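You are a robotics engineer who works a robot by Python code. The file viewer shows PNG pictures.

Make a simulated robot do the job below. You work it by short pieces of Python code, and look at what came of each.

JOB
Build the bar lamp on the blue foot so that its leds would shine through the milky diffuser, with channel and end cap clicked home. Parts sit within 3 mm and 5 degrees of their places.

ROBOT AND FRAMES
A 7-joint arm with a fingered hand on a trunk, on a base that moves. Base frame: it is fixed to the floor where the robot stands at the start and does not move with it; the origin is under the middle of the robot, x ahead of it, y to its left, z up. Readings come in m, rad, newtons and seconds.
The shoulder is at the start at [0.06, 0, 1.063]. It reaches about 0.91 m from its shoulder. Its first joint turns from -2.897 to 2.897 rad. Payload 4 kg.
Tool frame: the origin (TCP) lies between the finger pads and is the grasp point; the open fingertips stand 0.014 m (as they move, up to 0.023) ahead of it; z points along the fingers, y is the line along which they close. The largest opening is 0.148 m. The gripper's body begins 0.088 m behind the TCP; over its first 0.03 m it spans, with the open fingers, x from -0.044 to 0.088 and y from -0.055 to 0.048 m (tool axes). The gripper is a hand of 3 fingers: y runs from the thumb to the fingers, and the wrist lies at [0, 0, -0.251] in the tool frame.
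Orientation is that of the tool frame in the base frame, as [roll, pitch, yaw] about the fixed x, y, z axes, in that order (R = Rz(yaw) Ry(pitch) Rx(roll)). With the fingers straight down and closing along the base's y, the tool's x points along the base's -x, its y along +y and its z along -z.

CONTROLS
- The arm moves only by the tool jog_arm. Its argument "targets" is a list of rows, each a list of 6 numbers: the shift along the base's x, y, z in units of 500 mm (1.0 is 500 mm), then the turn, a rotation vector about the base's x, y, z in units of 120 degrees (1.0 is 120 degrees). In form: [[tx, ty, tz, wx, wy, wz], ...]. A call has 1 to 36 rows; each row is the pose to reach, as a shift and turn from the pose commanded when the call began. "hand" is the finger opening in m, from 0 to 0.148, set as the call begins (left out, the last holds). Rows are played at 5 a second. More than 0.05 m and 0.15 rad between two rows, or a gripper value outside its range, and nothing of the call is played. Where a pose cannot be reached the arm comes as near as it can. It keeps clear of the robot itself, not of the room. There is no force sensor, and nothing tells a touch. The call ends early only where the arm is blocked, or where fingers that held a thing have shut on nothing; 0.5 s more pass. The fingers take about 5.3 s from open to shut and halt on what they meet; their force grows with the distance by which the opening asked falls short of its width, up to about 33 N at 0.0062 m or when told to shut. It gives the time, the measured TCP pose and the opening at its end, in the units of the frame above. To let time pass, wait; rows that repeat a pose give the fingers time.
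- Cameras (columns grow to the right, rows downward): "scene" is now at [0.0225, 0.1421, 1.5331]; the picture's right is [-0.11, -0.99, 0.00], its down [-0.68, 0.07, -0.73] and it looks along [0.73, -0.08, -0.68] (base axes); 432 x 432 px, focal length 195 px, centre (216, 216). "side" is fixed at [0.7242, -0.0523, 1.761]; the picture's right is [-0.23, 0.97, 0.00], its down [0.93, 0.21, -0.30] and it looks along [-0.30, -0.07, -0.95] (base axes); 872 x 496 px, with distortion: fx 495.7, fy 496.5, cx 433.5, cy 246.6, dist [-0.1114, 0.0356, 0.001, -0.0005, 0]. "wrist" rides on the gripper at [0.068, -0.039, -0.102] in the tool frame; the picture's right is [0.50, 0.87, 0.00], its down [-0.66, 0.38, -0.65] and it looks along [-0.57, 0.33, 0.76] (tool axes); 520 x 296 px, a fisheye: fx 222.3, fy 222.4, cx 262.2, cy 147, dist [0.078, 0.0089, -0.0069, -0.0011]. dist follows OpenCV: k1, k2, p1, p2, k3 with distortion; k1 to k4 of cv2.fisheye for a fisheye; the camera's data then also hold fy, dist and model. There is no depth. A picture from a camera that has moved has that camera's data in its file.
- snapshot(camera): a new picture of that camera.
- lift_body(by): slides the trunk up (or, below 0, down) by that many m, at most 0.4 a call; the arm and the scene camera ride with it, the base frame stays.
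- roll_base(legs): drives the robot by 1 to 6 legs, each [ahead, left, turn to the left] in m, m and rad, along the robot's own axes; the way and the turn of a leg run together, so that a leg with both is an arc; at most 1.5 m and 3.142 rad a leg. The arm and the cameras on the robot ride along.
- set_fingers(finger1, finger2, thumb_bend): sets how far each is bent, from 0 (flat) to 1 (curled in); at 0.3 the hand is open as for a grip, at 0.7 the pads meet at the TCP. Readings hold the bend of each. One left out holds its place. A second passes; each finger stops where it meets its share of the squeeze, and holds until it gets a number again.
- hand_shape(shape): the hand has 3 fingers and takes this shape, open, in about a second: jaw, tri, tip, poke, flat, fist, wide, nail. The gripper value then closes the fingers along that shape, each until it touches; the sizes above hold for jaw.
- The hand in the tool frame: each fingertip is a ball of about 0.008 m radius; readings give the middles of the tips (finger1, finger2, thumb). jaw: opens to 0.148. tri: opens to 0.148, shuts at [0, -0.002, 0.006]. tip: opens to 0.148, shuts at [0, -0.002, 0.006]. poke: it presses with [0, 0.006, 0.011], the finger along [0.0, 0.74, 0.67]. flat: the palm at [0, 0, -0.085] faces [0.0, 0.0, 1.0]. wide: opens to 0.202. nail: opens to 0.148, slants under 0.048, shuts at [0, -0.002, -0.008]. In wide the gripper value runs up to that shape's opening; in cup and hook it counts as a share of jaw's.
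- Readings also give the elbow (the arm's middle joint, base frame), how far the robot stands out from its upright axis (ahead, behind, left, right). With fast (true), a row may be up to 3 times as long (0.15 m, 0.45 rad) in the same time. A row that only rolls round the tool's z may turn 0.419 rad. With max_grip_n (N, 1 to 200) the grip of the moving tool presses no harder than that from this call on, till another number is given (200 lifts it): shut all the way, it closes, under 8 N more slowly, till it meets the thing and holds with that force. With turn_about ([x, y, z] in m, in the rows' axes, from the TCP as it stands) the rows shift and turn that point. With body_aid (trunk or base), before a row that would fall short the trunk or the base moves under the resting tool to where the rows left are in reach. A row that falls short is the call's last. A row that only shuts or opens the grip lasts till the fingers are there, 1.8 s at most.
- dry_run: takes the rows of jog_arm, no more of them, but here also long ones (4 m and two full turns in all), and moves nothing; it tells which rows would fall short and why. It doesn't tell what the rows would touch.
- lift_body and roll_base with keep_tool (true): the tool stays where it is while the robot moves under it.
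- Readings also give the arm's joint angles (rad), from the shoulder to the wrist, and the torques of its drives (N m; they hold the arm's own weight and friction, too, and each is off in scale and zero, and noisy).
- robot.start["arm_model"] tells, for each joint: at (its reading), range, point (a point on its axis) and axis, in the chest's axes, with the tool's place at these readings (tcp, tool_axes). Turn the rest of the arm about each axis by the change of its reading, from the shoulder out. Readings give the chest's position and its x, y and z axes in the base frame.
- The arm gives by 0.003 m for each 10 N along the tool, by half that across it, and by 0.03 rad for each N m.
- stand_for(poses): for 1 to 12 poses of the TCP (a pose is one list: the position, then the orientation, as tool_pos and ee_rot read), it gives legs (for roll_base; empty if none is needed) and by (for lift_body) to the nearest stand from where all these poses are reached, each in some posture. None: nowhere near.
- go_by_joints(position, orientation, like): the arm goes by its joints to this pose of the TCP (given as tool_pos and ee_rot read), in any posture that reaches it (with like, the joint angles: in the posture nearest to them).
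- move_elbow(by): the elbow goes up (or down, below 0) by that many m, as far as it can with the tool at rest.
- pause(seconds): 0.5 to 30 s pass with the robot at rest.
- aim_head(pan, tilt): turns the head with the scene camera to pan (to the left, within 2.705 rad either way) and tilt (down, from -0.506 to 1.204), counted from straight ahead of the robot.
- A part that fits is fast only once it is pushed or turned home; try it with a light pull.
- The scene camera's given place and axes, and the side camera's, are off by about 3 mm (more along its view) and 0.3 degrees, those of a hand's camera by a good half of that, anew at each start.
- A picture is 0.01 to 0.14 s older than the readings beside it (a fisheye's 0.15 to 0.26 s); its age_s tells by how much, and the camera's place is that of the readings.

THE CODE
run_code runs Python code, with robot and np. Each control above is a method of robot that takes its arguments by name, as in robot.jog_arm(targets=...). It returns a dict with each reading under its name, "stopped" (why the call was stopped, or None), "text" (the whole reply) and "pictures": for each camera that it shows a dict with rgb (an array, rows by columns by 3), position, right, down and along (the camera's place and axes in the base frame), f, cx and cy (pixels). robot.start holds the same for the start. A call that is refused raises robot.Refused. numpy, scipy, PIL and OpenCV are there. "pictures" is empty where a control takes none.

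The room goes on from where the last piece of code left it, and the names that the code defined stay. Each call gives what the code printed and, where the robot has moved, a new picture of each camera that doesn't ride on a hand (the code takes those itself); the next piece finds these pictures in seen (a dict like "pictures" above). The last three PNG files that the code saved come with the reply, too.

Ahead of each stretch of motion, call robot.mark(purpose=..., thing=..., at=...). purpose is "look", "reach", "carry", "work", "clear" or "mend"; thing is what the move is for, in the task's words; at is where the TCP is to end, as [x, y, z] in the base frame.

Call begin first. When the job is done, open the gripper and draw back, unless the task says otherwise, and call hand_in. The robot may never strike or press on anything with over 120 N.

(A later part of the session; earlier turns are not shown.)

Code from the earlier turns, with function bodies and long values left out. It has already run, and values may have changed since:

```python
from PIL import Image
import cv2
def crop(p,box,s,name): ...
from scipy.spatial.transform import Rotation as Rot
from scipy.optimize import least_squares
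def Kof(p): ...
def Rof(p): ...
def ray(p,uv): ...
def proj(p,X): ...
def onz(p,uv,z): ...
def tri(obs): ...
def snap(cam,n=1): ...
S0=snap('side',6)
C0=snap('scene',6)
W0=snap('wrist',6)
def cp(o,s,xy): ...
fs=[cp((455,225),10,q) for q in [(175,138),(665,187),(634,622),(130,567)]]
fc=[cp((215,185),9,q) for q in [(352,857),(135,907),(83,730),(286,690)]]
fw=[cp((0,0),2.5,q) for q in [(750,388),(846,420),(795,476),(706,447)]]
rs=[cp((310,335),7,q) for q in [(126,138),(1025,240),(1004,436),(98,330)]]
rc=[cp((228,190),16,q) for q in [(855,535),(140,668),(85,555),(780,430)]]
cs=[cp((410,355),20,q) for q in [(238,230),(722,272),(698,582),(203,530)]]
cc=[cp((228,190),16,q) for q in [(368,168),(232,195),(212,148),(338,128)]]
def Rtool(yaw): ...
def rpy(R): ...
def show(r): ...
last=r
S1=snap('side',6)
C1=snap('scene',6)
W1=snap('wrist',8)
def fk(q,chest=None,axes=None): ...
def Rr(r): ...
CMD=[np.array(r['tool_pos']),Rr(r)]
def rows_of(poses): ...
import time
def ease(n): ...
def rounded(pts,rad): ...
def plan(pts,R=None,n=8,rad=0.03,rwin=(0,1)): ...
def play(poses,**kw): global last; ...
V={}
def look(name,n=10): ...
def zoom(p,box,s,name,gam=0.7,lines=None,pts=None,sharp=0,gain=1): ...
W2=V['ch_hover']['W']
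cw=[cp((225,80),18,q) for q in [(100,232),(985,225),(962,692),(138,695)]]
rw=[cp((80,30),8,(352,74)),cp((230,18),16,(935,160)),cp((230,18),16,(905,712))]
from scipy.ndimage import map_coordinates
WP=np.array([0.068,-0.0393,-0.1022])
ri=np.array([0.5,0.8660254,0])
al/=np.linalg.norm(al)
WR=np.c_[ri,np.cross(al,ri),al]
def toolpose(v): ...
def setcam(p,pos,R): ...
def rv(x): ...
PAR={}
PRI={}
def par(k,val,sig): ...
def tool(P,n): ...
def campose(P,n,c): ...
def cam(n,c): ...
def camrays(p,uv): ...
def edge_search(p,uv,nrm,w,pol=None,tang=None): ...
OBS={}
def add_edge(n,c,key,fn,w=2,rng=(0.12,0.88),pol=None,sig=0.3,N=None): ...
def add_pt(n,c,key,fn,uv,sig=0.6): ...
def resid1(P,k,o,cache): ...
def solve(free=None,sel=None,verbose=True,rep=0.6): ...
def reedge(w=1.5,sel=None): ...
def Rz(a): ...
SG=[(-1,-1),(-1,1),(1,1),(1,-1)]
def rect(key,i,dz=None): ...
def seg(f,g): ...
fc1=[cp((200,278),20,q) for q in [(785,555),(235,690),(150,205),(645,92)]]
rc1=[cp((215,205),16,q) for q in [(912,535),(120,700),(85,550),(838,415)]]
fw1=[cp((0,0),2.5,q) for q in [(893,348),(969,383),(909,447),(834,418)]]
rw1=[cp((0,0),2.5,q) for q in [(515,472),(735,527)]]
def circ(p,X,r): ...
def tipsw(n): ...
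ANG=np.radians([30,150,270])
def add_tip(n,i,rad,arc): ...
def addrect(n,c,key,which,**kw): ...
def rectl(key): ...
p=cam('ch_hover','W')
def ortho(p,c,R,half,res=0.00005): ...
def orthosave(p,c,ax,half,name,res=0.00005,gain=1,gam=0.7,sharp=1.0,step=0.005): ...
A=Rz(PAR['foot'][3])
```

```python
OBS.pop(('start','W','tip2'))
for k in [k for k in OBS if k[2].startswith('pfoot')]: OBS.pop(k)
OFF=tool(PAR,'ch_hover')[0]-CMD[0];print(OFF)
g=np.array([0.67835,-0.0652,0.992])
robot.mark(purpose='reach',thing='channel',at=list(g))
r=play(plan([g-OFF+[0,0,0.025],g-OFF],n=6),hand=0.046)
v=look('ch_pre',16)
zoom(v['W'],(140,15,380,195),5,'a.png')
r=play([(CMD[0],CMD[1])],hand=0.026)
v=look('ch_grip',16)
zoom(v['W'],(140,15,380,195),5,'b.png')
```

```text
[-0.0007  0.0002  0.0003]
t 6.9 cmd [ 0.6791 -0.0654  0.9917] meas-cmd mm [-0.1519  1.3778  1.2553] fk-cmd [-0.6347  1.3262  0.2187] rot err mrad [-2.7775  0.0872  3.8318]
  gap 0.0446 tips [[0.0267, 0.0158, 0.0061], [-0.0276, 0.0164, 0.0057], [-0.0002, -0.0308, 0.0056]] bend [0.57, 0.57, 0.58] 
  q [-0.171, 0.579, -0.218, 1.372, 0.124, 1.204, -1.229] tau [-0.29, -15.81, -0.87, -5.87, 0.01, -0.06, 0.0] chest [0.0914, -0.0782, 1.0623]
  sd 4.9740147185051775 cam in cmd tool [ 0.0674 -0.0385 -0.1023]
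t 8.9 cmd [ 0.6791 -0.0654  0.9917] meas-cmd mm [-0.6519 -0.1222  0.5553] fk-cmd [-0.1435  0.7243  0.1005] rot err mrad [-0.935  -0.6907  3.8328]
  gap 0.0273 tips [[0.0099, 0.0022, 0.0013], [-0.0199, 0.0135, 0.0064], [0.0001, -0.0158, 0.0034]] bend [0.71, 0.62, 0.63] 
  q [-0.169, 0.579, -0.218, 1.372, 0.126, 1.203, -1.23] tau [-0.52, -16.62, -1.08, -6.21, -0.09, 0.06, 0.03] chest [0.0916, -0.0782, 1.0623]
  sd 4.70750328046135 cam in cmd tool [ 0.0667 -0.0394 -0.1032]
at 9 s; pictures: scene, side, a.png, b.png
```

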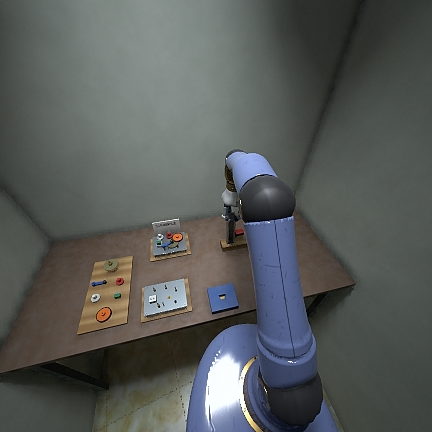

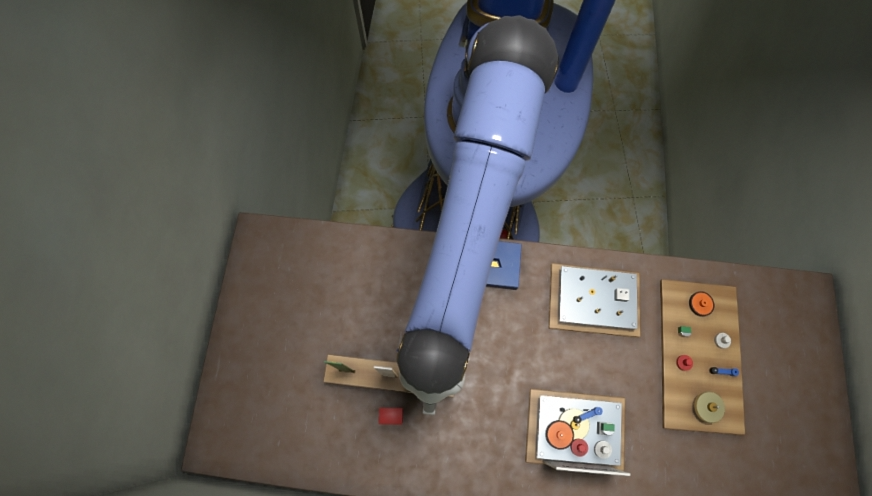

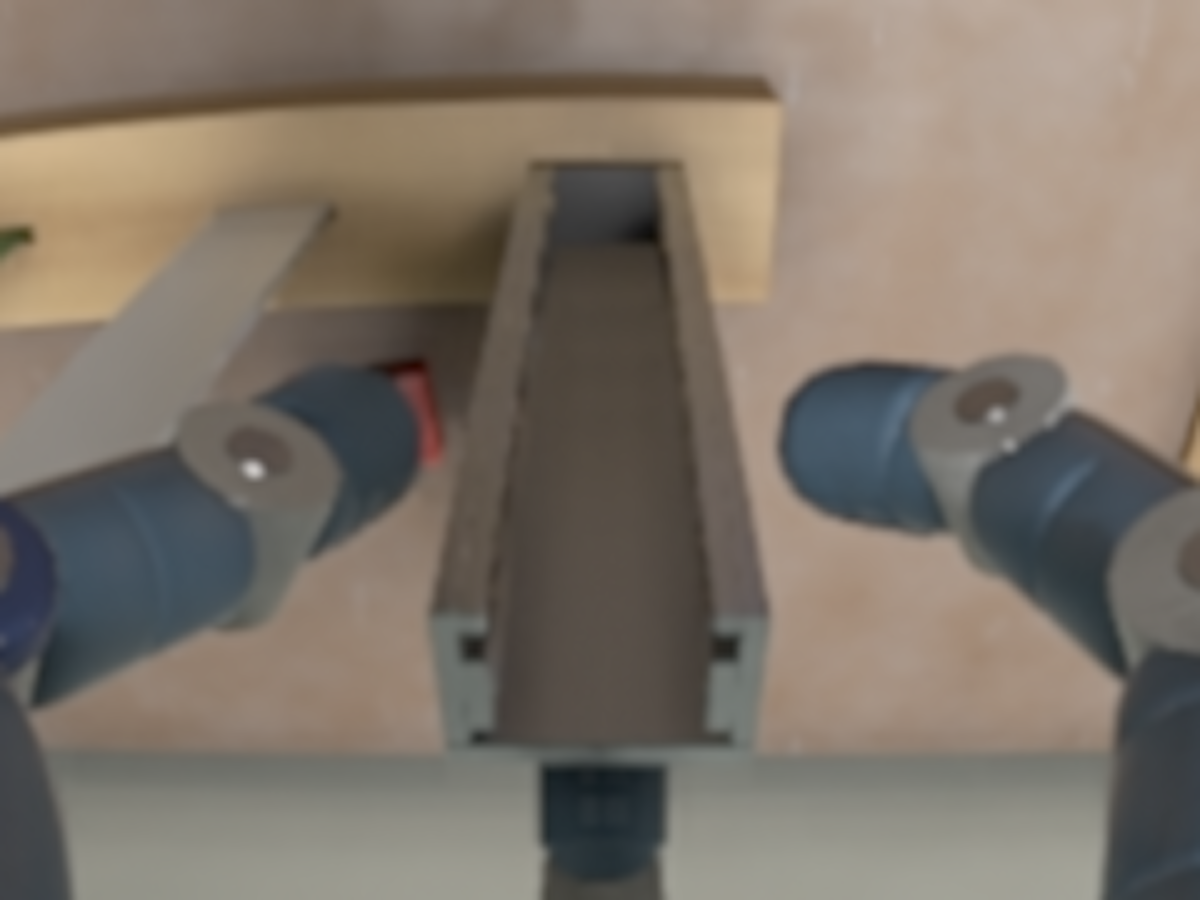

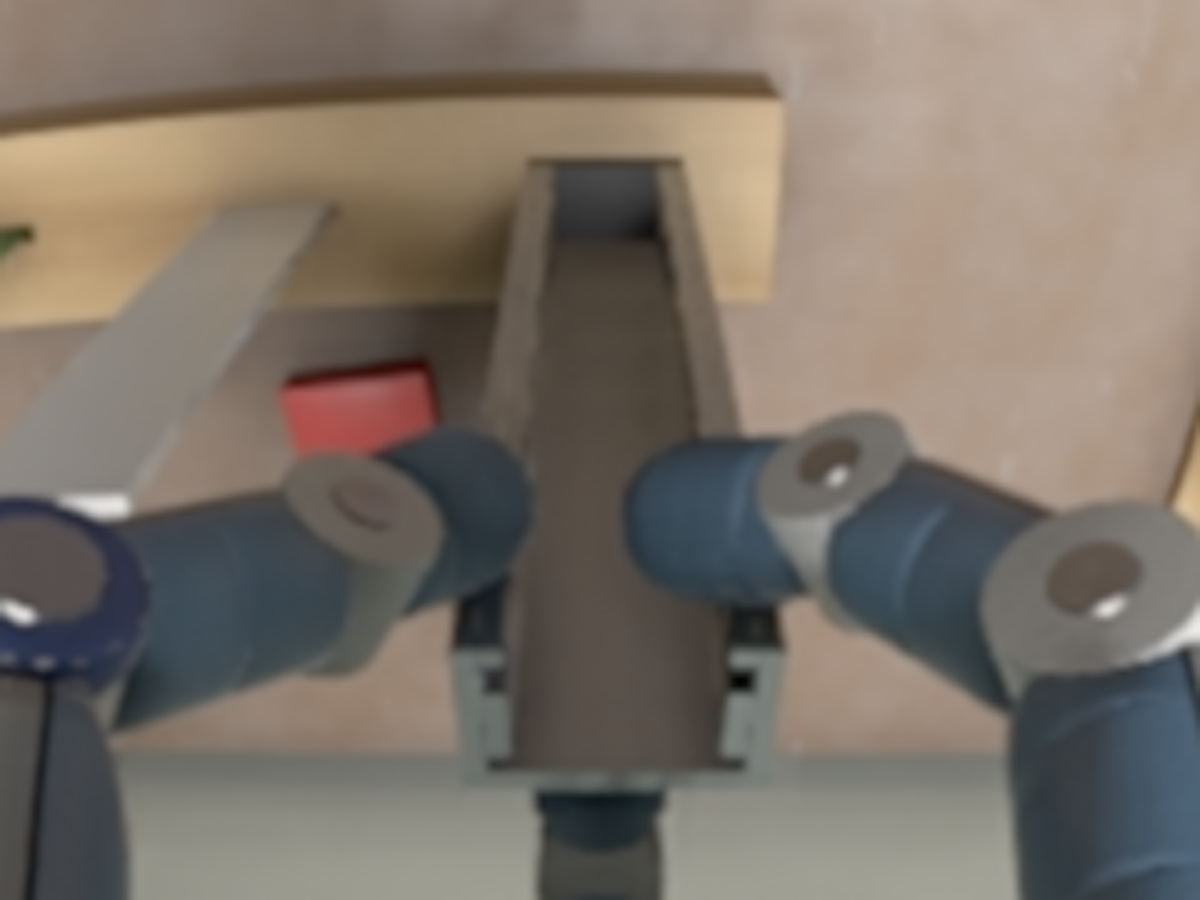

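```python
for n in ('ch_pre','ch_grip'): 
    tool(PAR,n);addrect(n,'W','rack',[0,1,3,(2,.5,.6)],pol=[1,.5,-.7])
p=cam('ch_pre','W');print(proj(p,rectl('ch0')[:4]))
for i,q in enumerate([(432,613),(770,612),(754,766),(446,766)]):
    print(cp((140,15),5,q));add_pt('ch_pre','W','pch%d'%i,rect('ch0',i),cp((140,15),5,q),0.8)
solve(verbose=False);addrect('ch_pre','W','ch0',[1,3,(2,.05,.25),(2,.75,.95),(0,.03,.13),(0,.87,.97)],sig=0.4);solve()
zoom(cam('ch_pre','W'),(190,70,330,200),7,'a.png',lines=[rectl('ch0')]+[circ(cam('ch_pre','W'),X,0.0084) for X in tipsw('ch_pre')],gain=1.3)
zoom(cam('ch_grip','W'),(190,70,330,200),7,'b.png',lines=[rectl('ch0')]+[circ(cam('ch_grip','W'),X,0.0084) for X in tipsw('ch_grip')],gain=1.3)
A=Rz(PAR['ch0'][3]);_=orthosave(cam('ch_pre','W'),PAR['ch0'][:3],(A[:,1],A[:,0]),(0.025,0.018),'c.png',gain=1.6)
print(last['text'])
```

```text
[[223.2095 135.3864]
 [292.3519 135.7267]
 [288.7198 165.9188]
 [227.3587 165.562 ]]
[225.9 137.1]
[293.5 136.9]
[290.3 167.7]
[228.7 167.7]
no edge ch_pre W ch0_e2_0.05
no edge ch_pre W ch0_e2_0.75
W [-0.7   2.04  1.08 -0.89  1.79 -2.45] +- [0.49 0.39 0.85 2.12 2.49 1.49]
S [ 0.06  0.03  5.02 -1.25 -0.77  4.49] +- [2.43 2.36 2.53 2.68 2.7  2.58]
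C [-3.01 -1.15  3.25 -1.74  0.78 -2.36] +- [2.47 2.72 2.92 3.57 3.49 2.54]
foot [435.39   2.21 823.6  115.75  89.76  98.82] +- [0.87 0.91 1.32 6.7  0.43 0.45]
rack [ 694.38 -143.77  833.    125.27   50.46  240.21] +- [0.68 0.58 1.47 2.42 0.26 0.87]
ch0 [ 683.65  -64.06 1004.51  123.83   21.69   35.42] +- [0.87 0.31 1.32 6.04 0.32 0.37]
table [800.] +- [20.]
tipr [8.47] +- [0.21]
t_start [ 0.22  0.02  0.11  0.05 -0.2  -0.15] +- [0.38 0.38 0.38 0.68 0.68 0.69]
t_rolled [-0.22  0.16 -0.06 -0.    0.19  0.3 ] +- [0.37 0.38 0.38 0.67 0.68 0.68]
t_ch_hover [ 0.12  0.23  0.14  0.01  0.11 -0.01] +- [0.29 0.26 0.34 0.63 0.67 0.69]
tipd [0.49 0.07] +- [0.36 0.66]
t_ch_pre [-0.21 -0.42 -0.06 -0.16 -0.06  0.03] +- [0.28 0.26 0.32 0.63 0.68 0.69]
t_ch_grip [ 0.12  0.03 -0.19  0.11 -0.03  0.01] +- [0.28 0.28 0.33 0.67 0.69 0.69]
  big ('ch_hover', 'W', 'rack_e2_0.50') 11 0.11 0.6
  big ('ch_pre', 'W', 'pch0') 3 0.02 0.69
  big ('ch_pre', 'W', 'pch1') 3 0.62 0.15
cost 71.08002699885073 88
time: 8.9
tool_pos: [0.6784, -0.0655, 0.9923]
ee_rot: [-3.141, 0.001, 2.744]
finger_gap: 0.0273
shape: jaw
bend: [0.71, 0.62, 0.63]
fingertips: [[0.0099, 0.0022, 0.0013], [-0.0199, 0.0135, 0.0064], [0.0001, -0.0158, 0.0034]]
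joint angles: [-0.169, 0.579, -0.218, 1.372, 0.126, 1.203, -1.23]
joint torques: [-0.52, -16.62, -1.08, -6.21, -0.09, 0.06, 0.03]
elbow: [0.3642, -0.0501, 1.3236]
joints allow a turn about the tool's z of: [4.712, -1.92]
trunk travel left (down, up): [-0.498, 0.092]
robot x, y, heading: [0.0906, -0.0819, 0.001]
stands out: [0.652, 0.347, 0.327, 0.322]
chest position: [0.0916, -0.0782, 1.0623]
chest axes: [[1.0, 0.0, -0.0002], [0.0, 1.0, -0.0001], [0.0002, 0.0001, 1.0]]
head pan, tilt: [-0.106, 0.747]
at 9 s; pictures: a.png, b.png, c.png
```

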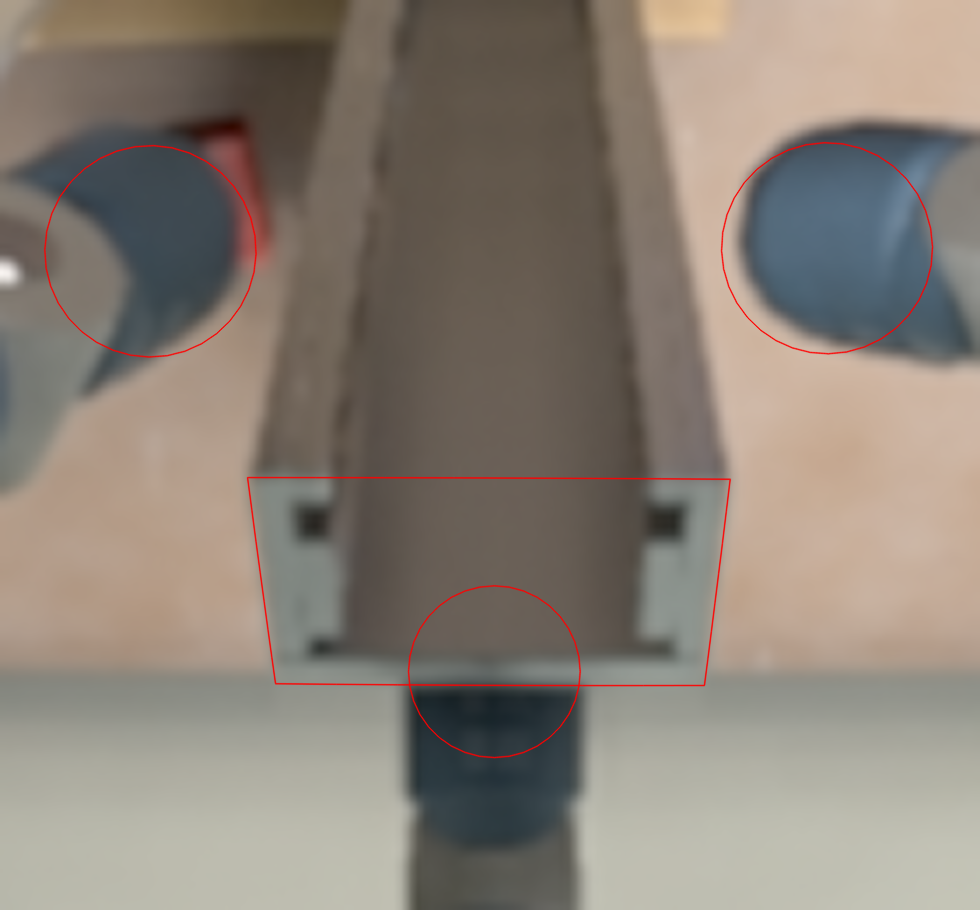

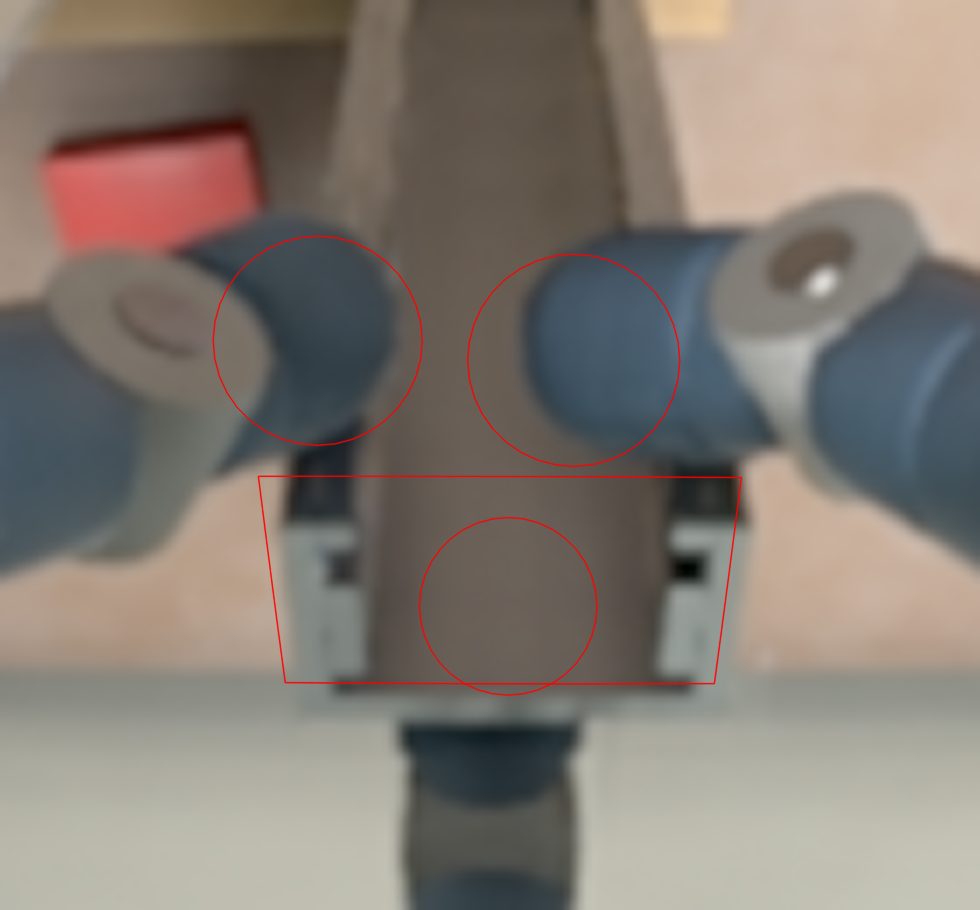

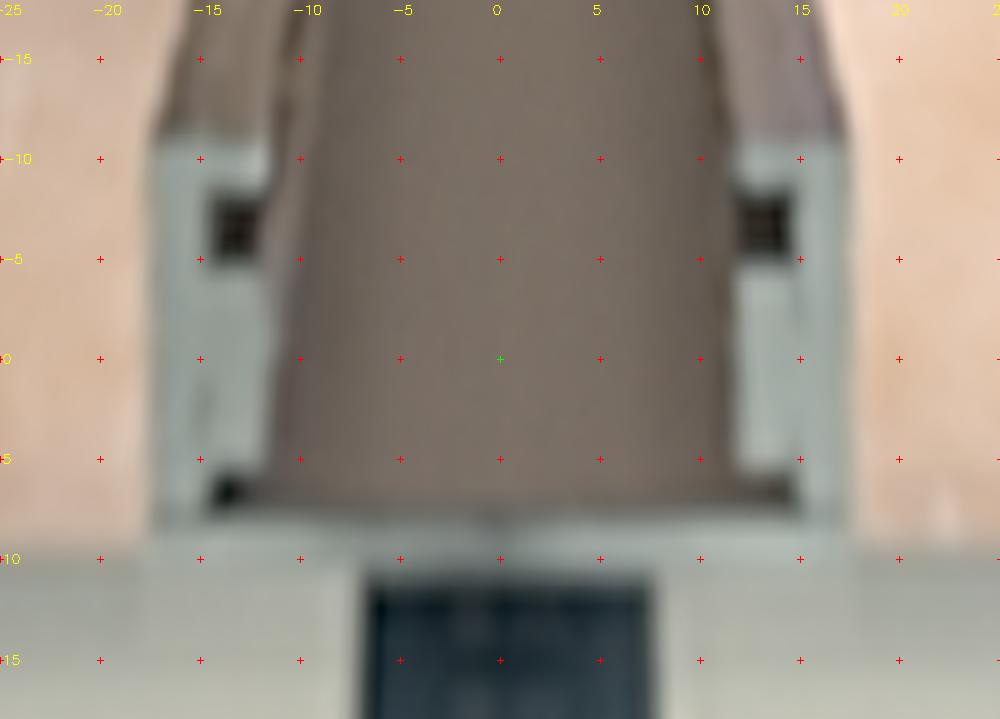

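```python
time.sleep(1.0)
v=look('ch_grip2',16)
print(np.abs(v['W']['rgbf']-V['ch_grip']['W']['rgbf']).mean(), v['W']['position'],V['ch_grip']['W']['position'])
zoom(cam('ch_grip2','W'),(190,70,330,200),7,'a.png',lines=[rectl('ch0')]+[circ(cam('ch_grip','W'),X,0.0084) for X in tipsw('ch_grip')],gain=1.3)
zoom(v['W'],(0,0,520,296),2.5,'b.png')
zoom(v['C'],(205,180,275,255),12,'c.png')
```

```text
sd 3.2050349527015456 cam in cmd tool [ 0.0667 -0.0394 -0.1032]
2.2335857642498267 [ 0.6022 -0.0756  1.0949] [ 0.6022 -0.0756  1.0949]
at 9 s; pictures: a.png, b.png, c.png
```

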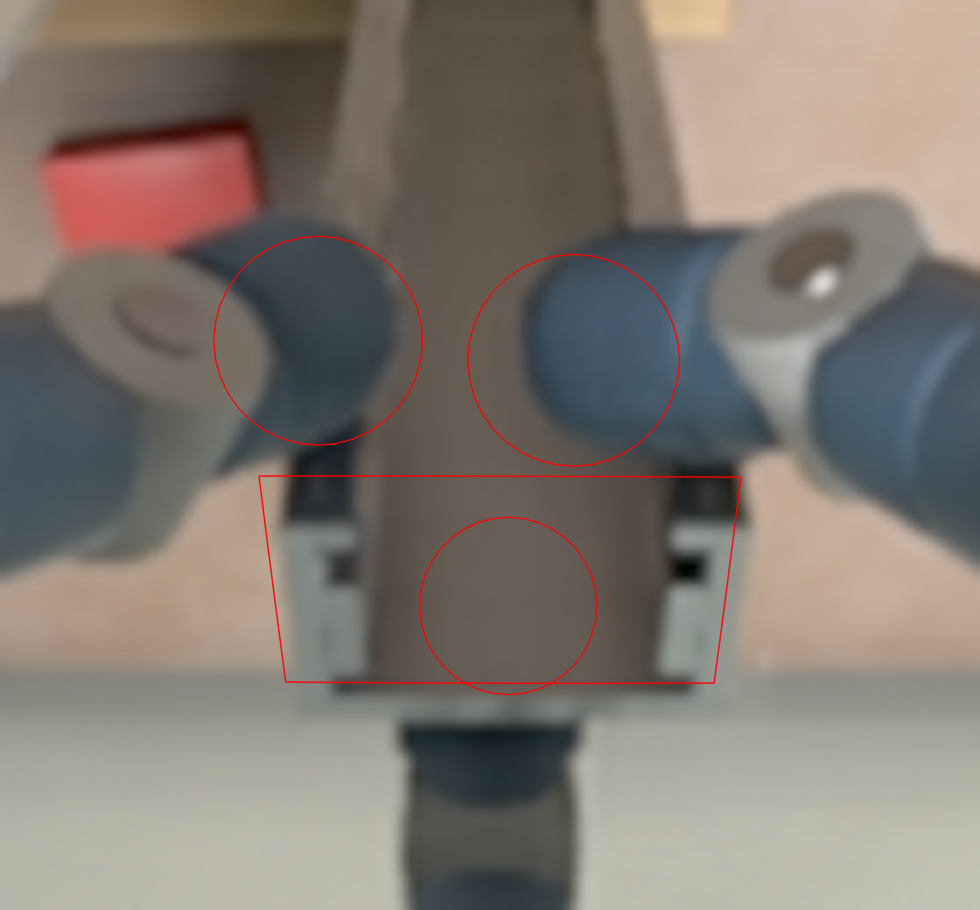

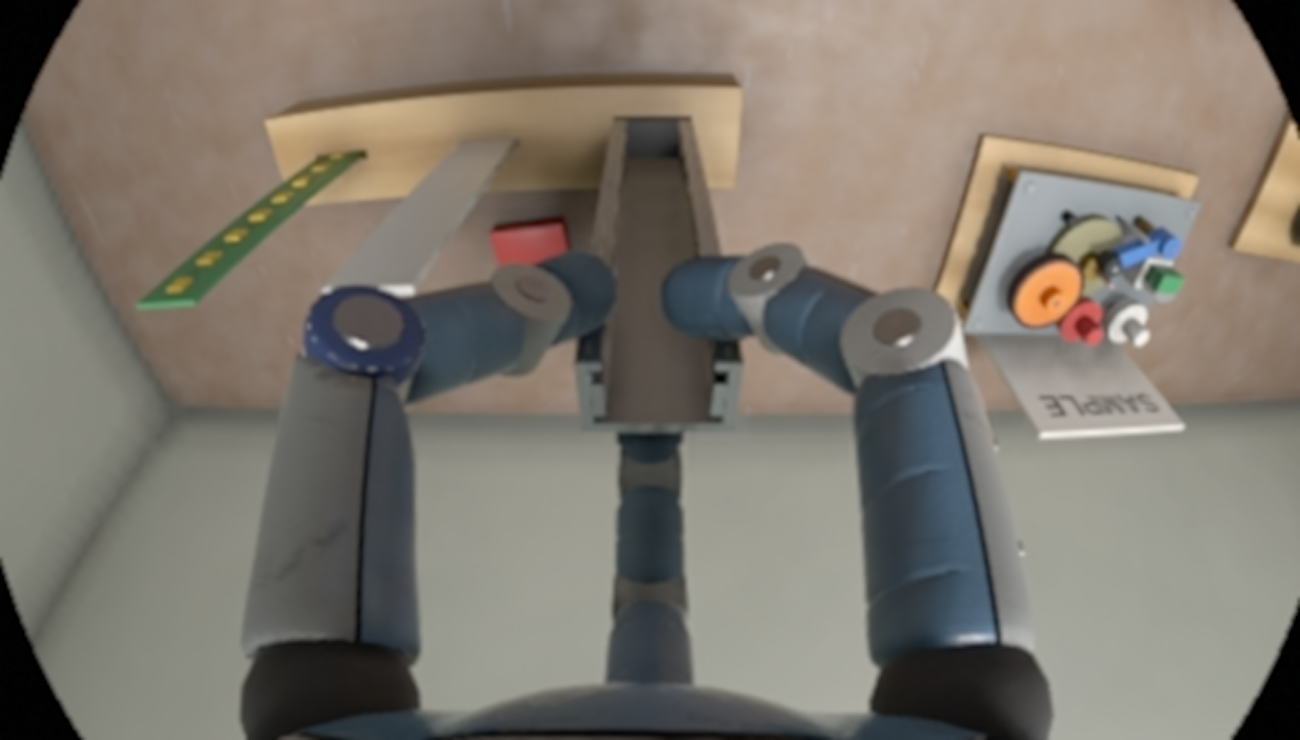

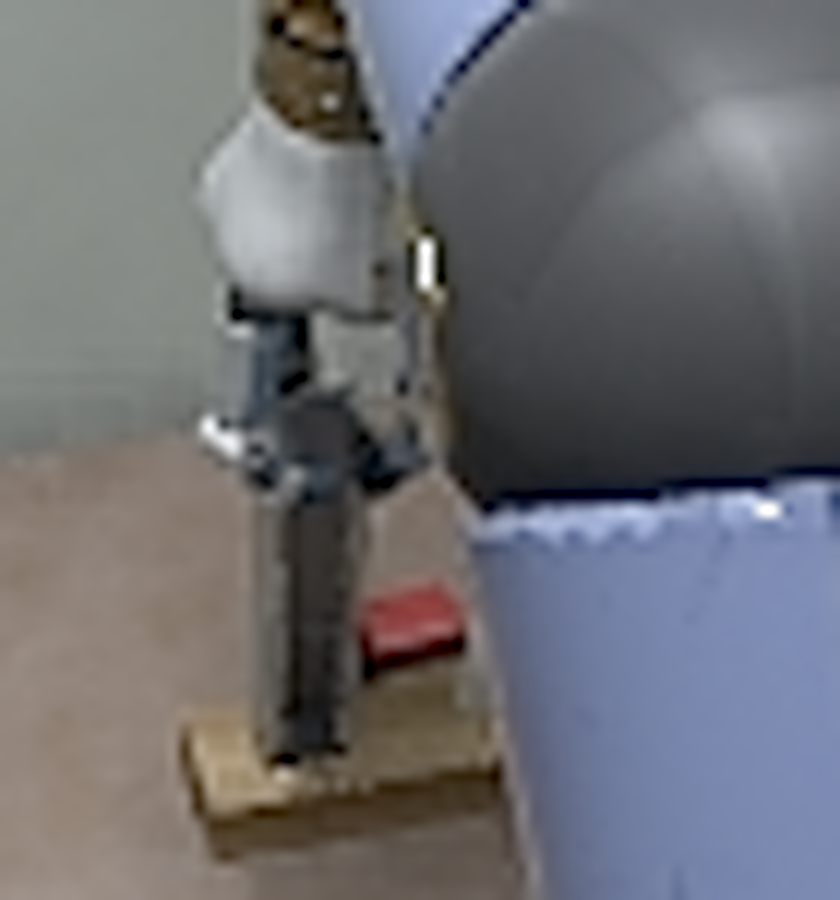

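```python
robot.mark(purpose='carry',thing='channel',at=list(CMD[0]+[0,0,0.05]))
r=play(plan([CMD[0]+[0,0,0.05]],n=6))
v=look('ch_up',16)
zoom(v['W'],(140,15,380,195),5,'a.png',gain=1.2)
zoom(v['C'],(205,170,275,255),12,'c.png')
```

```text
t 10.6 cmd [ 0.6791 -0.0654  1.0417] meas-cmd mm [-0.9519  1.6778  1.1553] fk-cmd [-0.807   0.9622 -0.0581] rot err mrad [-0.9356 -0.6898  1.8328]
  gap 0.0274 tips [[0.0091, 0.0043, 0.0027], [-0.0206, 0.0118, 0.0058], [-0.0004, -0.0164, 0.003]] bend [0.7, 0.61, 0.63] 
  q [-0.164, 0.546, -0.216, 1.269, 0.112, 1.339, -1.22] tau [-0.2, -15.92, -0.84, -6.65, 0.03, 0.0, 0.0] chest [0.0916, -0.0782, 1.0623]
  sd 4.326186939855027 cam in cmd tool [ 0.0684 -0.0391 -0.1023]
at 11 s; pictures: scene, side, a.png, c.png
```

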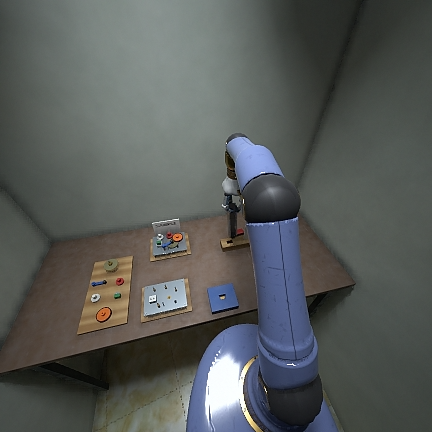

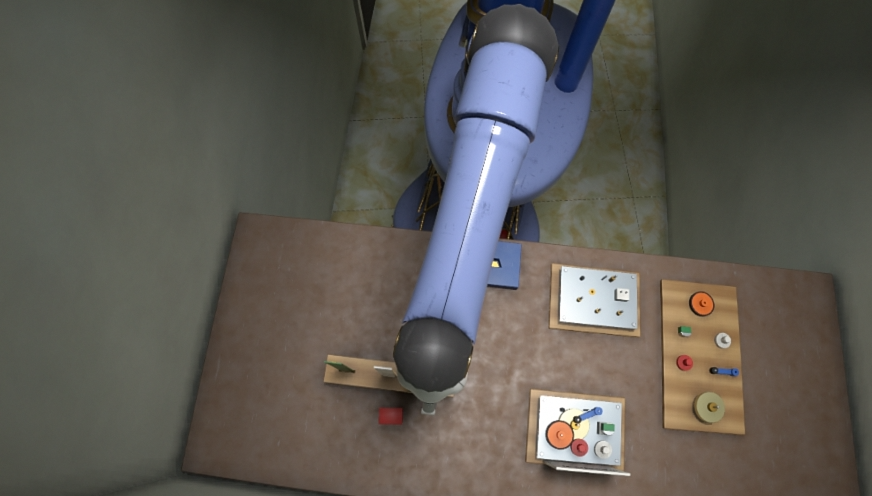

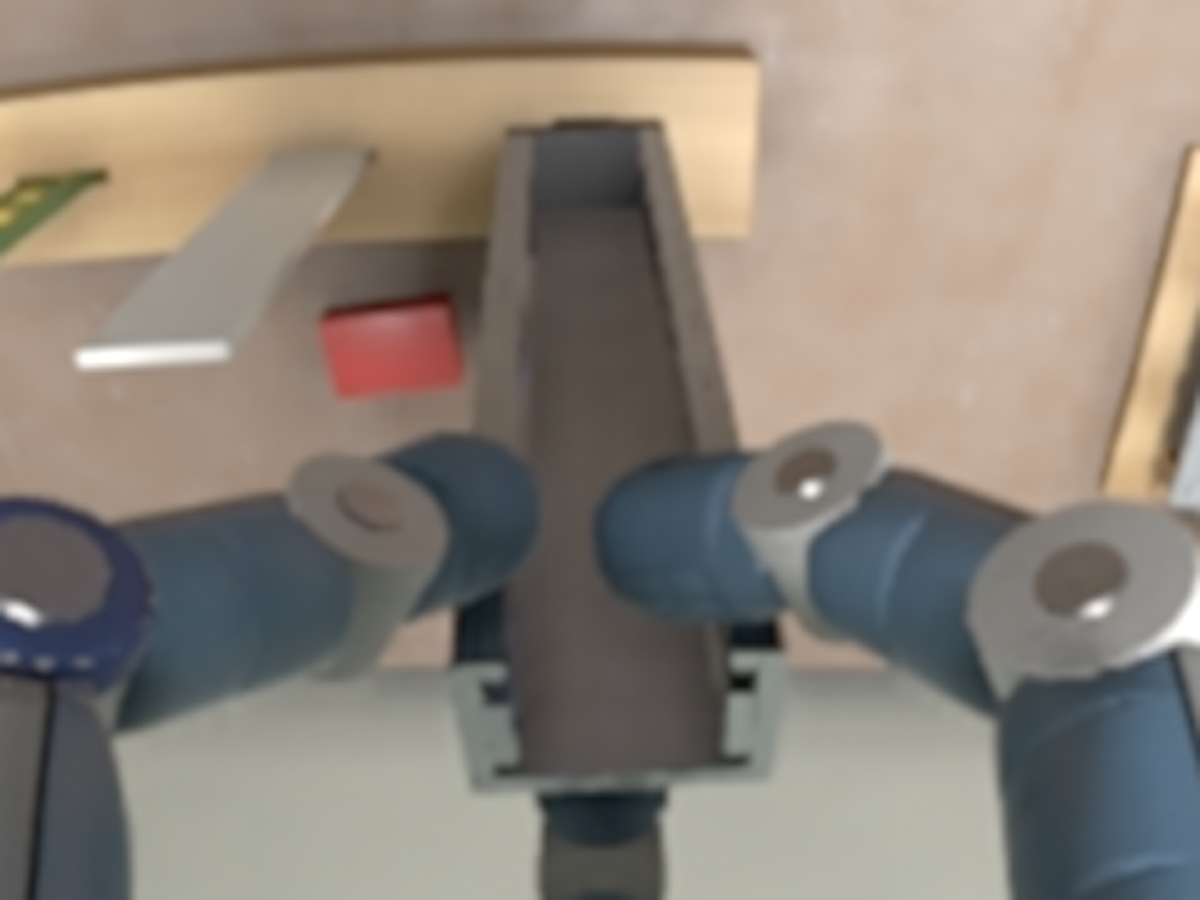

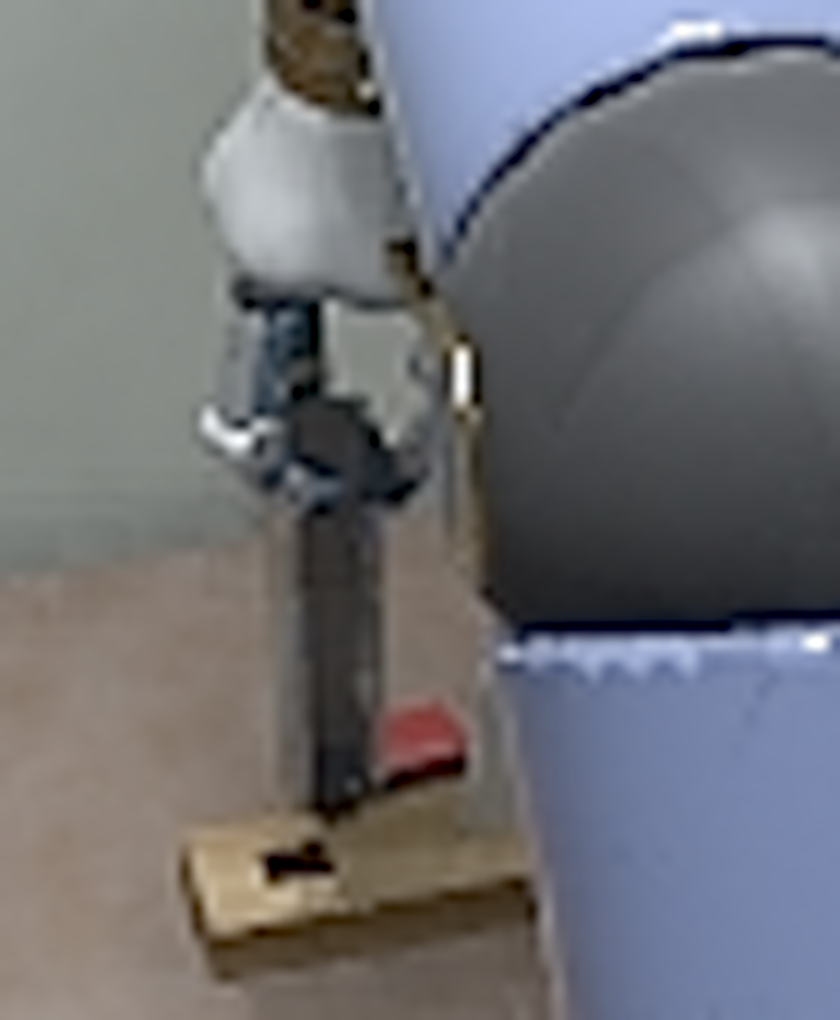

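```python
V.pop('ch_grip2');PAR.pop('t_ch_grip2')
par('chd',[0.0218,0.0356,0.003,0.0118,0.180,0.004],[.0005,.0005,.0003,.0004,.01,.002])  # depth,width,wall,inner half,len to floor,floor thick
def frame(P,key):
    q=P[key];return q[:3],rv([q[3],q[4],0])@Rz(q[5])
def chE(name,P):
    D,Wd,t,hi,L,ft=P['chd'];f,b,h=-D/2,D/2,Wd/2;B=-L-ft
    return {'tL':([f,h,0],[b,h,0]),'tR':([f,-h,0],[b,-h,0]),'tB':([b,-h,0],[b,h,0]),'tBi':([b-t,-hi,0],[b-t,hi,0]),
     'tFL':([f,hi,0],[f,h,0]),'tFR':([f,-h,0],[f,-hi,0]),'vFL':([f,h,0],[f,h,B]),'vFR':([f,-h,0],[f,-h,B]),
     'vBL':([b,h,0],[b,h,B]),'vBR':([b,-h,0],[b,-h,B]),'viL':([f,hi,0],[f,hi,-L]),'viR':([f,-hi,0],[f,-hi,-L]),
     'fB':([b-t,-hi,-L],[b-t,hi,-L]),'fF':([f,-hi,-L],[f,hi,-L]),'bF':([f,-h,B],[f,h,B]),'bB':([b,-h,B],[b,h,B]),'bL':([f,h,B],[b,h,B]),'bR':([f,-h,B],[b,-h,B])}[name]
ALLCH='tL tR tB tBi tFL tFR vFL vFR vBL vBR viL viR fB fF bF bB bL bR'.split()
def che(key,name):
    def f(P):
        p,R=frame(P,key);a,b=chE(name,P);return p+R@a,p+R@b
    return f
def chp(key,name,i): 
    g=che(key,name);return lambda P:g(P)[i]
def chl(key,names=ALLCH): return [np.array(che(key,n)(PAR)) for n in names]
def addch(n,c,key,L,**kw):
    for e in L:
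        if isinstance(e,str): e=(e,.15,.85)
        add_edge(n,c,'%s_%s_%.2f'%(key,e[0],e[1]),che(key,e[0]),rng=e[1:3],**kw)
par('chA',list(PAR['ch0'][:3])+[0,0,0.124],[.01]*3+[.002,.002,.1])
for k in [k for k in OBS if k[2].startswith(('pch','ch0','prack'))]: OBS.pop(k)
PAR.pop('ch0')
addch('ch_hover','W','chA',['tL','tR','tB','tBi','tFL','tFR',('vFL',.05,.85),('vFR',.3,.85),('viL',.05,.85)],sig=0.35)
addch('ch_pre','W','chA',['tL','tR',('tB',.35,.65),'tBi','tFL','tFR',('vFL',.05,.85),('vFR',.05,.85),('viL',.05,.85)],sig=0.35)
for i,(nm,j) in enumerate([('tR',0),('tL',0),('tL',1),('tR',1)]):
    add_pt('start','S','chA%d'%i,chp('chA',nm,j),cs[i],1)
for n in ('ch_hover','ch_pre'): addch(n,'W','chA',['fB'],w=3)
tool(PAR,'ch_up');addrect('ch_up','W','rack',[0,1,3,(2,.5,.6)],pol=[1,.5,-.7])
par('chB',[0.688,-0.063,1.055,0,0,0.08],[.01]*3+[.2,.2,.2])
for i,(nm,j,q) in enumerate([('tR',0,(452,665)),('tL',0,(786,650)),('tL',1,(772,779)),('tR',1,(472,793)),('bF',0,(508,128)),('bF',1,(662,121))]):
    add_pt('ch_up','W','chB%d'%i,chp('chB',nm,j),cp((140,15),5,q),1)
solve(['chB'],lambda k:k[0]=='ch_up',verbose=False)
HELD=['tL','tR',('tB',.35,.65),'tBi','tFL','tFR',('vFL',.25,.95),('vFR',.25,.95),('viL',.25,.9),'fB']
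addch('ch_up','W','chB',HELD+[('bF',.05,.25)],sig=0.35)
solve()
zoom(cam('ch_up','W'),(210,25,320,185),7,'a.png',lines=chl('chB'),gain=1.3)
zoom(cam('ch_pre','W'),(210,25,320,185),7,'b.png',lines=chl('chA'),gain=1.3)
zoom(cam('ch_up','C'),(212,190,262,255),16,'c.png',lines=chl('chB')+[rectl('rack')],gain=1.3)
```

```text
no edge ch_hover W chA_fB_0.15
W [-0.39  1.76  1.17 -3.02 -0.45 -2.27] +- [0.47 0.35 0.85 1.7  2.13 1.52]
S [ 0.15 -0.22  4.5  -0.43 -0.83  4.08] +- [2.36 2.32 2.66 2.58 2.66 2.64]
C [-1.99 -0.84  2.72 -1.5   0.56 -2.58] +- [2.5  2.79 2.97 3.71 3.54 2.63]
foot [435.96   2.78 824.41 115.44  89.68  98.71] +- [0.86 0.84 1.3  6.75 0.44 0.45]
rack [ 694.54 -143.11  833.6   124.59   50.56  239.81] +- [0.69 0.5  1.49 2.4  0.26 0.92]
table [800.] +- [20.]
tipr [8.49] +- [0.21]
t_start [ 0.19  0.02  0.07  0.02 -0.15 -0.13] +- [0.38 0.38 0.38 0.68 0.68 0.69]
t_rolled [-0.21  0.1  -0.09 -0.07  0.2   0.24] +- [0.37 0.38 0.38 0.67 0.69 0.68]
t_ch_hover [-0.05  0.45  0.17  0.18  0.25 -0.04] +- [0.26 0.24 0.32 0.62 0.66 0.68]
tipd [0.54 0.04] +- [0.36 0.66]
t_ch_pre [-0.25 -0.17 -0.02  0.14 -0.3   0.04] +- [0.25 0.24 0.31 0.62 0.66 0.68]
t_ch_grip [ 0.08  0.31 -0.13  0.25 -0.02  0.01] +- [0.27 0.27 0.33 0.67 0.68 0.69]
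chd [ 21.72  35.6    2.67  11.84 177.75   6.74] +- [0.18 0.25 0.13 0.14 1.83 1.25]
chA [ 683.7   -63.84 1004.46   -1.6     1.85  126.87] +- [0.71 0.29 1.13 1.62 1.84 4.98]
t_ch_up [ 0.26 -0.71 -0.07 -0.48 -0.14  0.02] +- [0.28 0.28 0.34 0.66 0.67 0.69]
chB [ 686.94  -61.48 1055.47  -44.77   43.4   150.35] +- [0.83 0.36 1.12 2.6  3.15 6.95]
  big ('rolled', 'W', 'foot_e3') 18 -0.64 0.05
  big ('ch_hover', 'W', 'rack_e2_0.50') 11 0.15 0.6
  big ('ch_pre', 'W', 'chA_fB_0.15') 7 -0.73 0.85
  big ('ch_up', 'W', 'rack_e2_0.50') 4 -0.44 0.73
  big ('ch_up', 'W', 'chB_vFR_0.25') 23 -0.82 0.23
cost 163.038814081767 92
at 11 s; pictures: a.png, b.png, c.png
```

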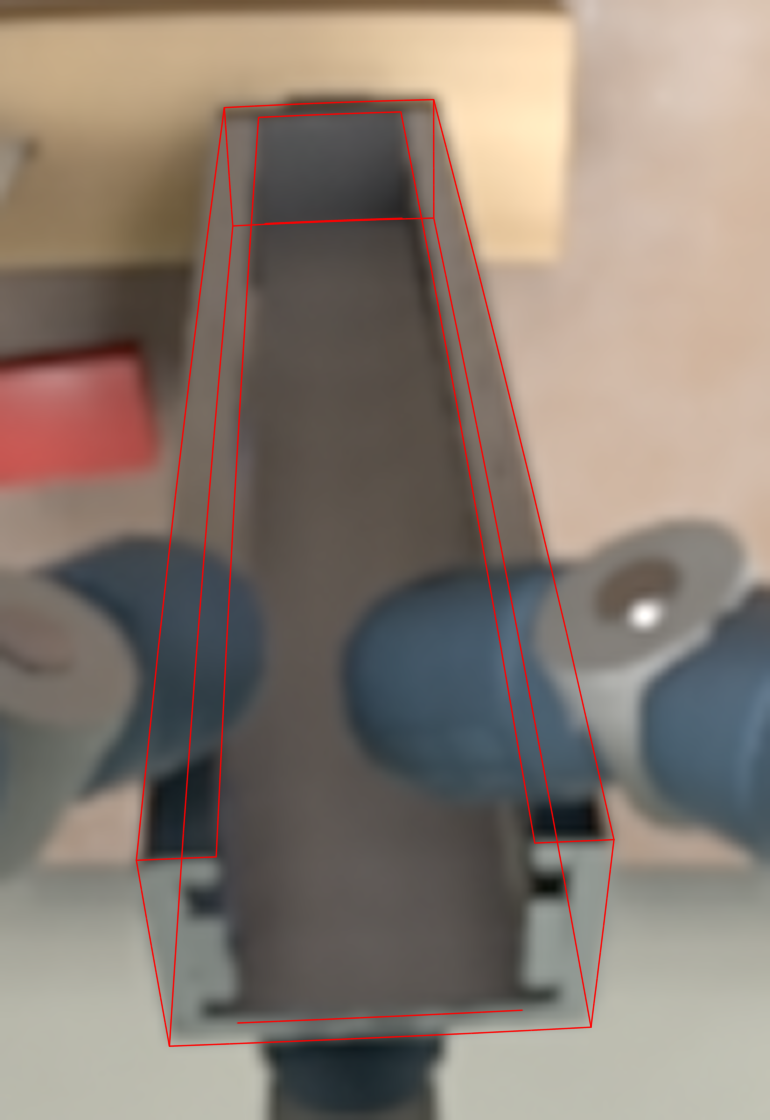

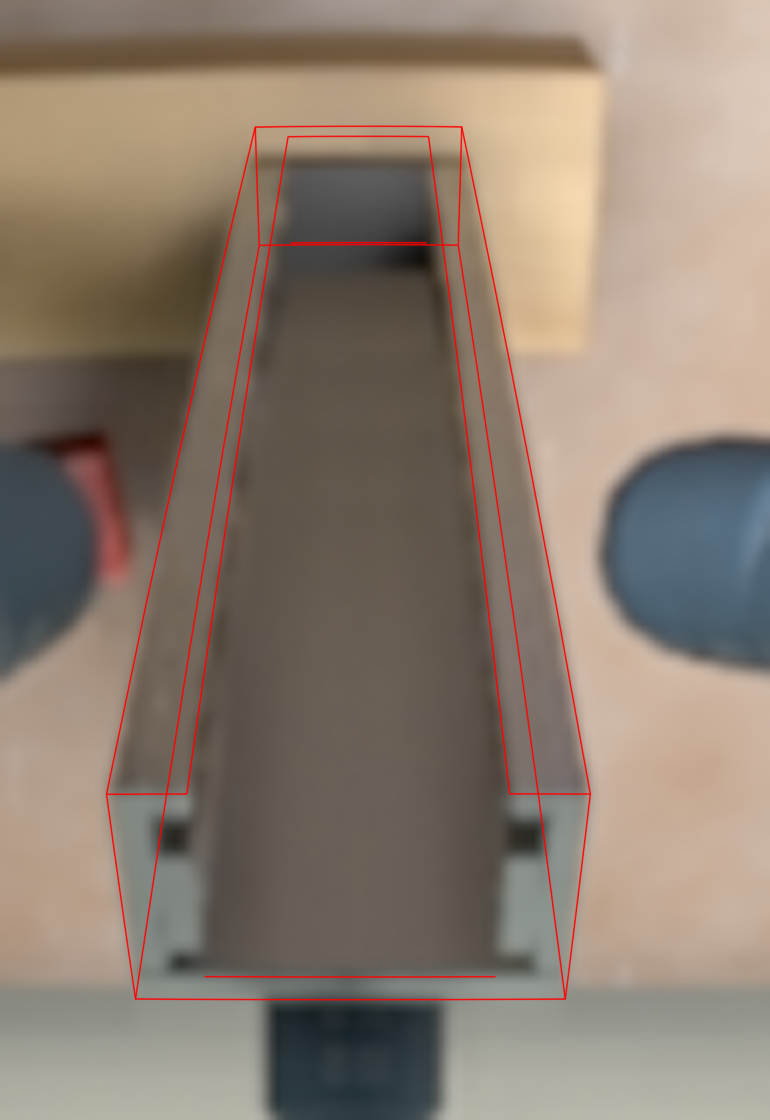

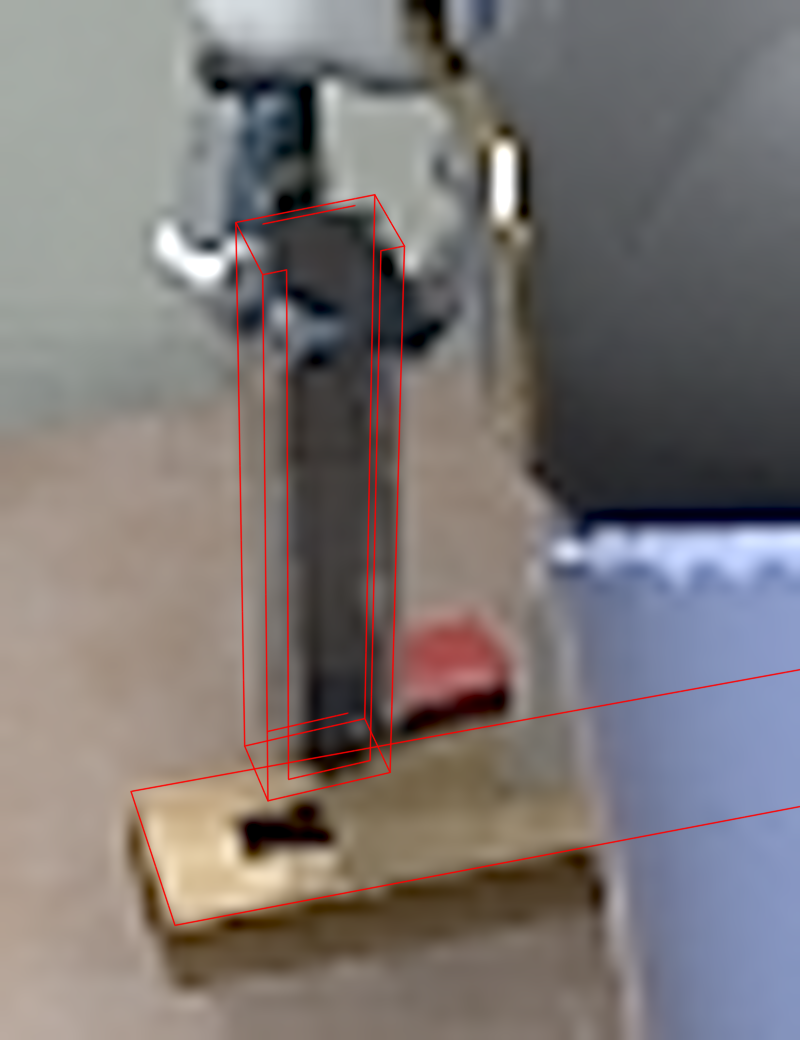

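```python
for k in [k for k in OBS if k[2].startswith(('chA_','chB_')) or k[2]=='rack_e2_0.50']: OBS.pop(k)
par('chd',[0.0218,0.0355,0.003,0.0118,0.165,0.005],[.0005,.0005,.0002,.0004,.01,.002])
solve(['chB'],lambda k:k[0]=='ch_up',verbose=False)
addch('ch_hover','W','chA',['tL','tR','tB','tBi','tFL','tFR',('vFL',.05,.95),('vFR',.7,.95),'fB','bF'],sig=0.35)
addch('ch_pre','W','chA',['tL','tR',('tB',.35,.65),'tBi','tFL','tFR',('vFL',.05,.95),('vFR',.02,.2),('vFR',.7,.95),'fB','bF'],sig=0.35)
HELD=[('tB',.35,.65),'tBi','tFL','tFR',('vFL',.25,.95),('vFR',.7,.95),('vFL',.005,.03),('vFR',.005,.03),'fB']
addch('ch_up','W','chB',HELD+[('bF',.05,.25)],sig=0.35,w=2.5)
solve(verbose=False);reedge(sel=lambda k:k[2].startswith('ch'));solve()
zoom(cam('ch_up','W'),(210,25,320,185),7,'a.png',lines=chl('chB'),gain=1.3)
zoom(cam('ch_pre','W'),(210,25,320,185),7,'b.png',lines=chl('chA'),gain=1.3)
zoom(cam('ch_up','C'),(212,190,262,255),16,'c.png',lines=chl('chB')+[rectl('rack')],gain=1.3)
```

```text
W [-0.71  1.92  1.04 -1.7   1.99 -2.61] +- [0.47 0.34 0.84 1.65 2.07 1.53]
S [ 0.03  0.12  4.14 -0.96 -0.24  4.52] +- [2.35 2.34 2.67 2.6  2.67 2.63]
C [-2.77 -0.85  2.8  -2.13  1.01 -1.85] +- [2.49 2.79 2.97 3.71 3.54 2.63]
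foot [435.17   2.5  823.83 115.98  89.68  98.75] +- [0.85 0.83 1.29 6.73 0.44 0.45]
rack [ 693.87 -143.31  833.03  124.85   49.87  240.14] +- [0.71 0.5  1.49 2.41 0.5  0.92]
table [800.] +- [20.]
tipr [8.47] +- [0.21]
t_start [ 0.2   0.04  0.11  0.06 -0.18 -0.12] +- [0.38 0.38 0.38 0.68 0.68 0.69]
t_rolled [-0.23  0.12 -0.07 -0.04  0.21  0.27] +- [0.37 0.38 0.38 0.67 0.69 0.68]
t_ch_hover [-0.05  0.43  0.13  0.11  0.43 -0.11] +- [0.26 0.24 0.32 0.62 0.65 0.69]
tipd [0.5  0.05] +- [0.36 0.66]
t_ch_pre [-0.31 -0.18 -0.04  0.12 -0.21  0.06] +- [0.26 0.24 0.31 0.61 0.65 0.68]
t_ch_grip [ 0.03  0.28 -0.17  0.25  0.    0.  ] +- [0.28 0.27 0.33 0.67 0.69 0.69]
chd [ 21.87  35.28   2.77  11.8  163.14   5.3 ] +- [0.19 0.25 0.12 0.4  1.58 0.81]
chA [ 683.48  -63.84 1004.71   -0.65   -0.21  126.61] +- [0.72 0.28 1.14 1.6  1.79 4.88]
t_ch_up [ 0.4  -0.7  -0.   -0.49 -0.25  0.07] +- [0.29 0.28 0.35 0.66 0.68 0.69]
chB [ 687.55  -61.42 1055.02  -51.71   76.03  149.  ] +- [0.83 0.36 1.13 2.32 2.9  6.91]
  big ('rolled', 'W', 'foot_e3') 18 -0.65 0.05
cost 94.92297933795551 89
at 11 s; pictures: a.png, b.png, c.png
```

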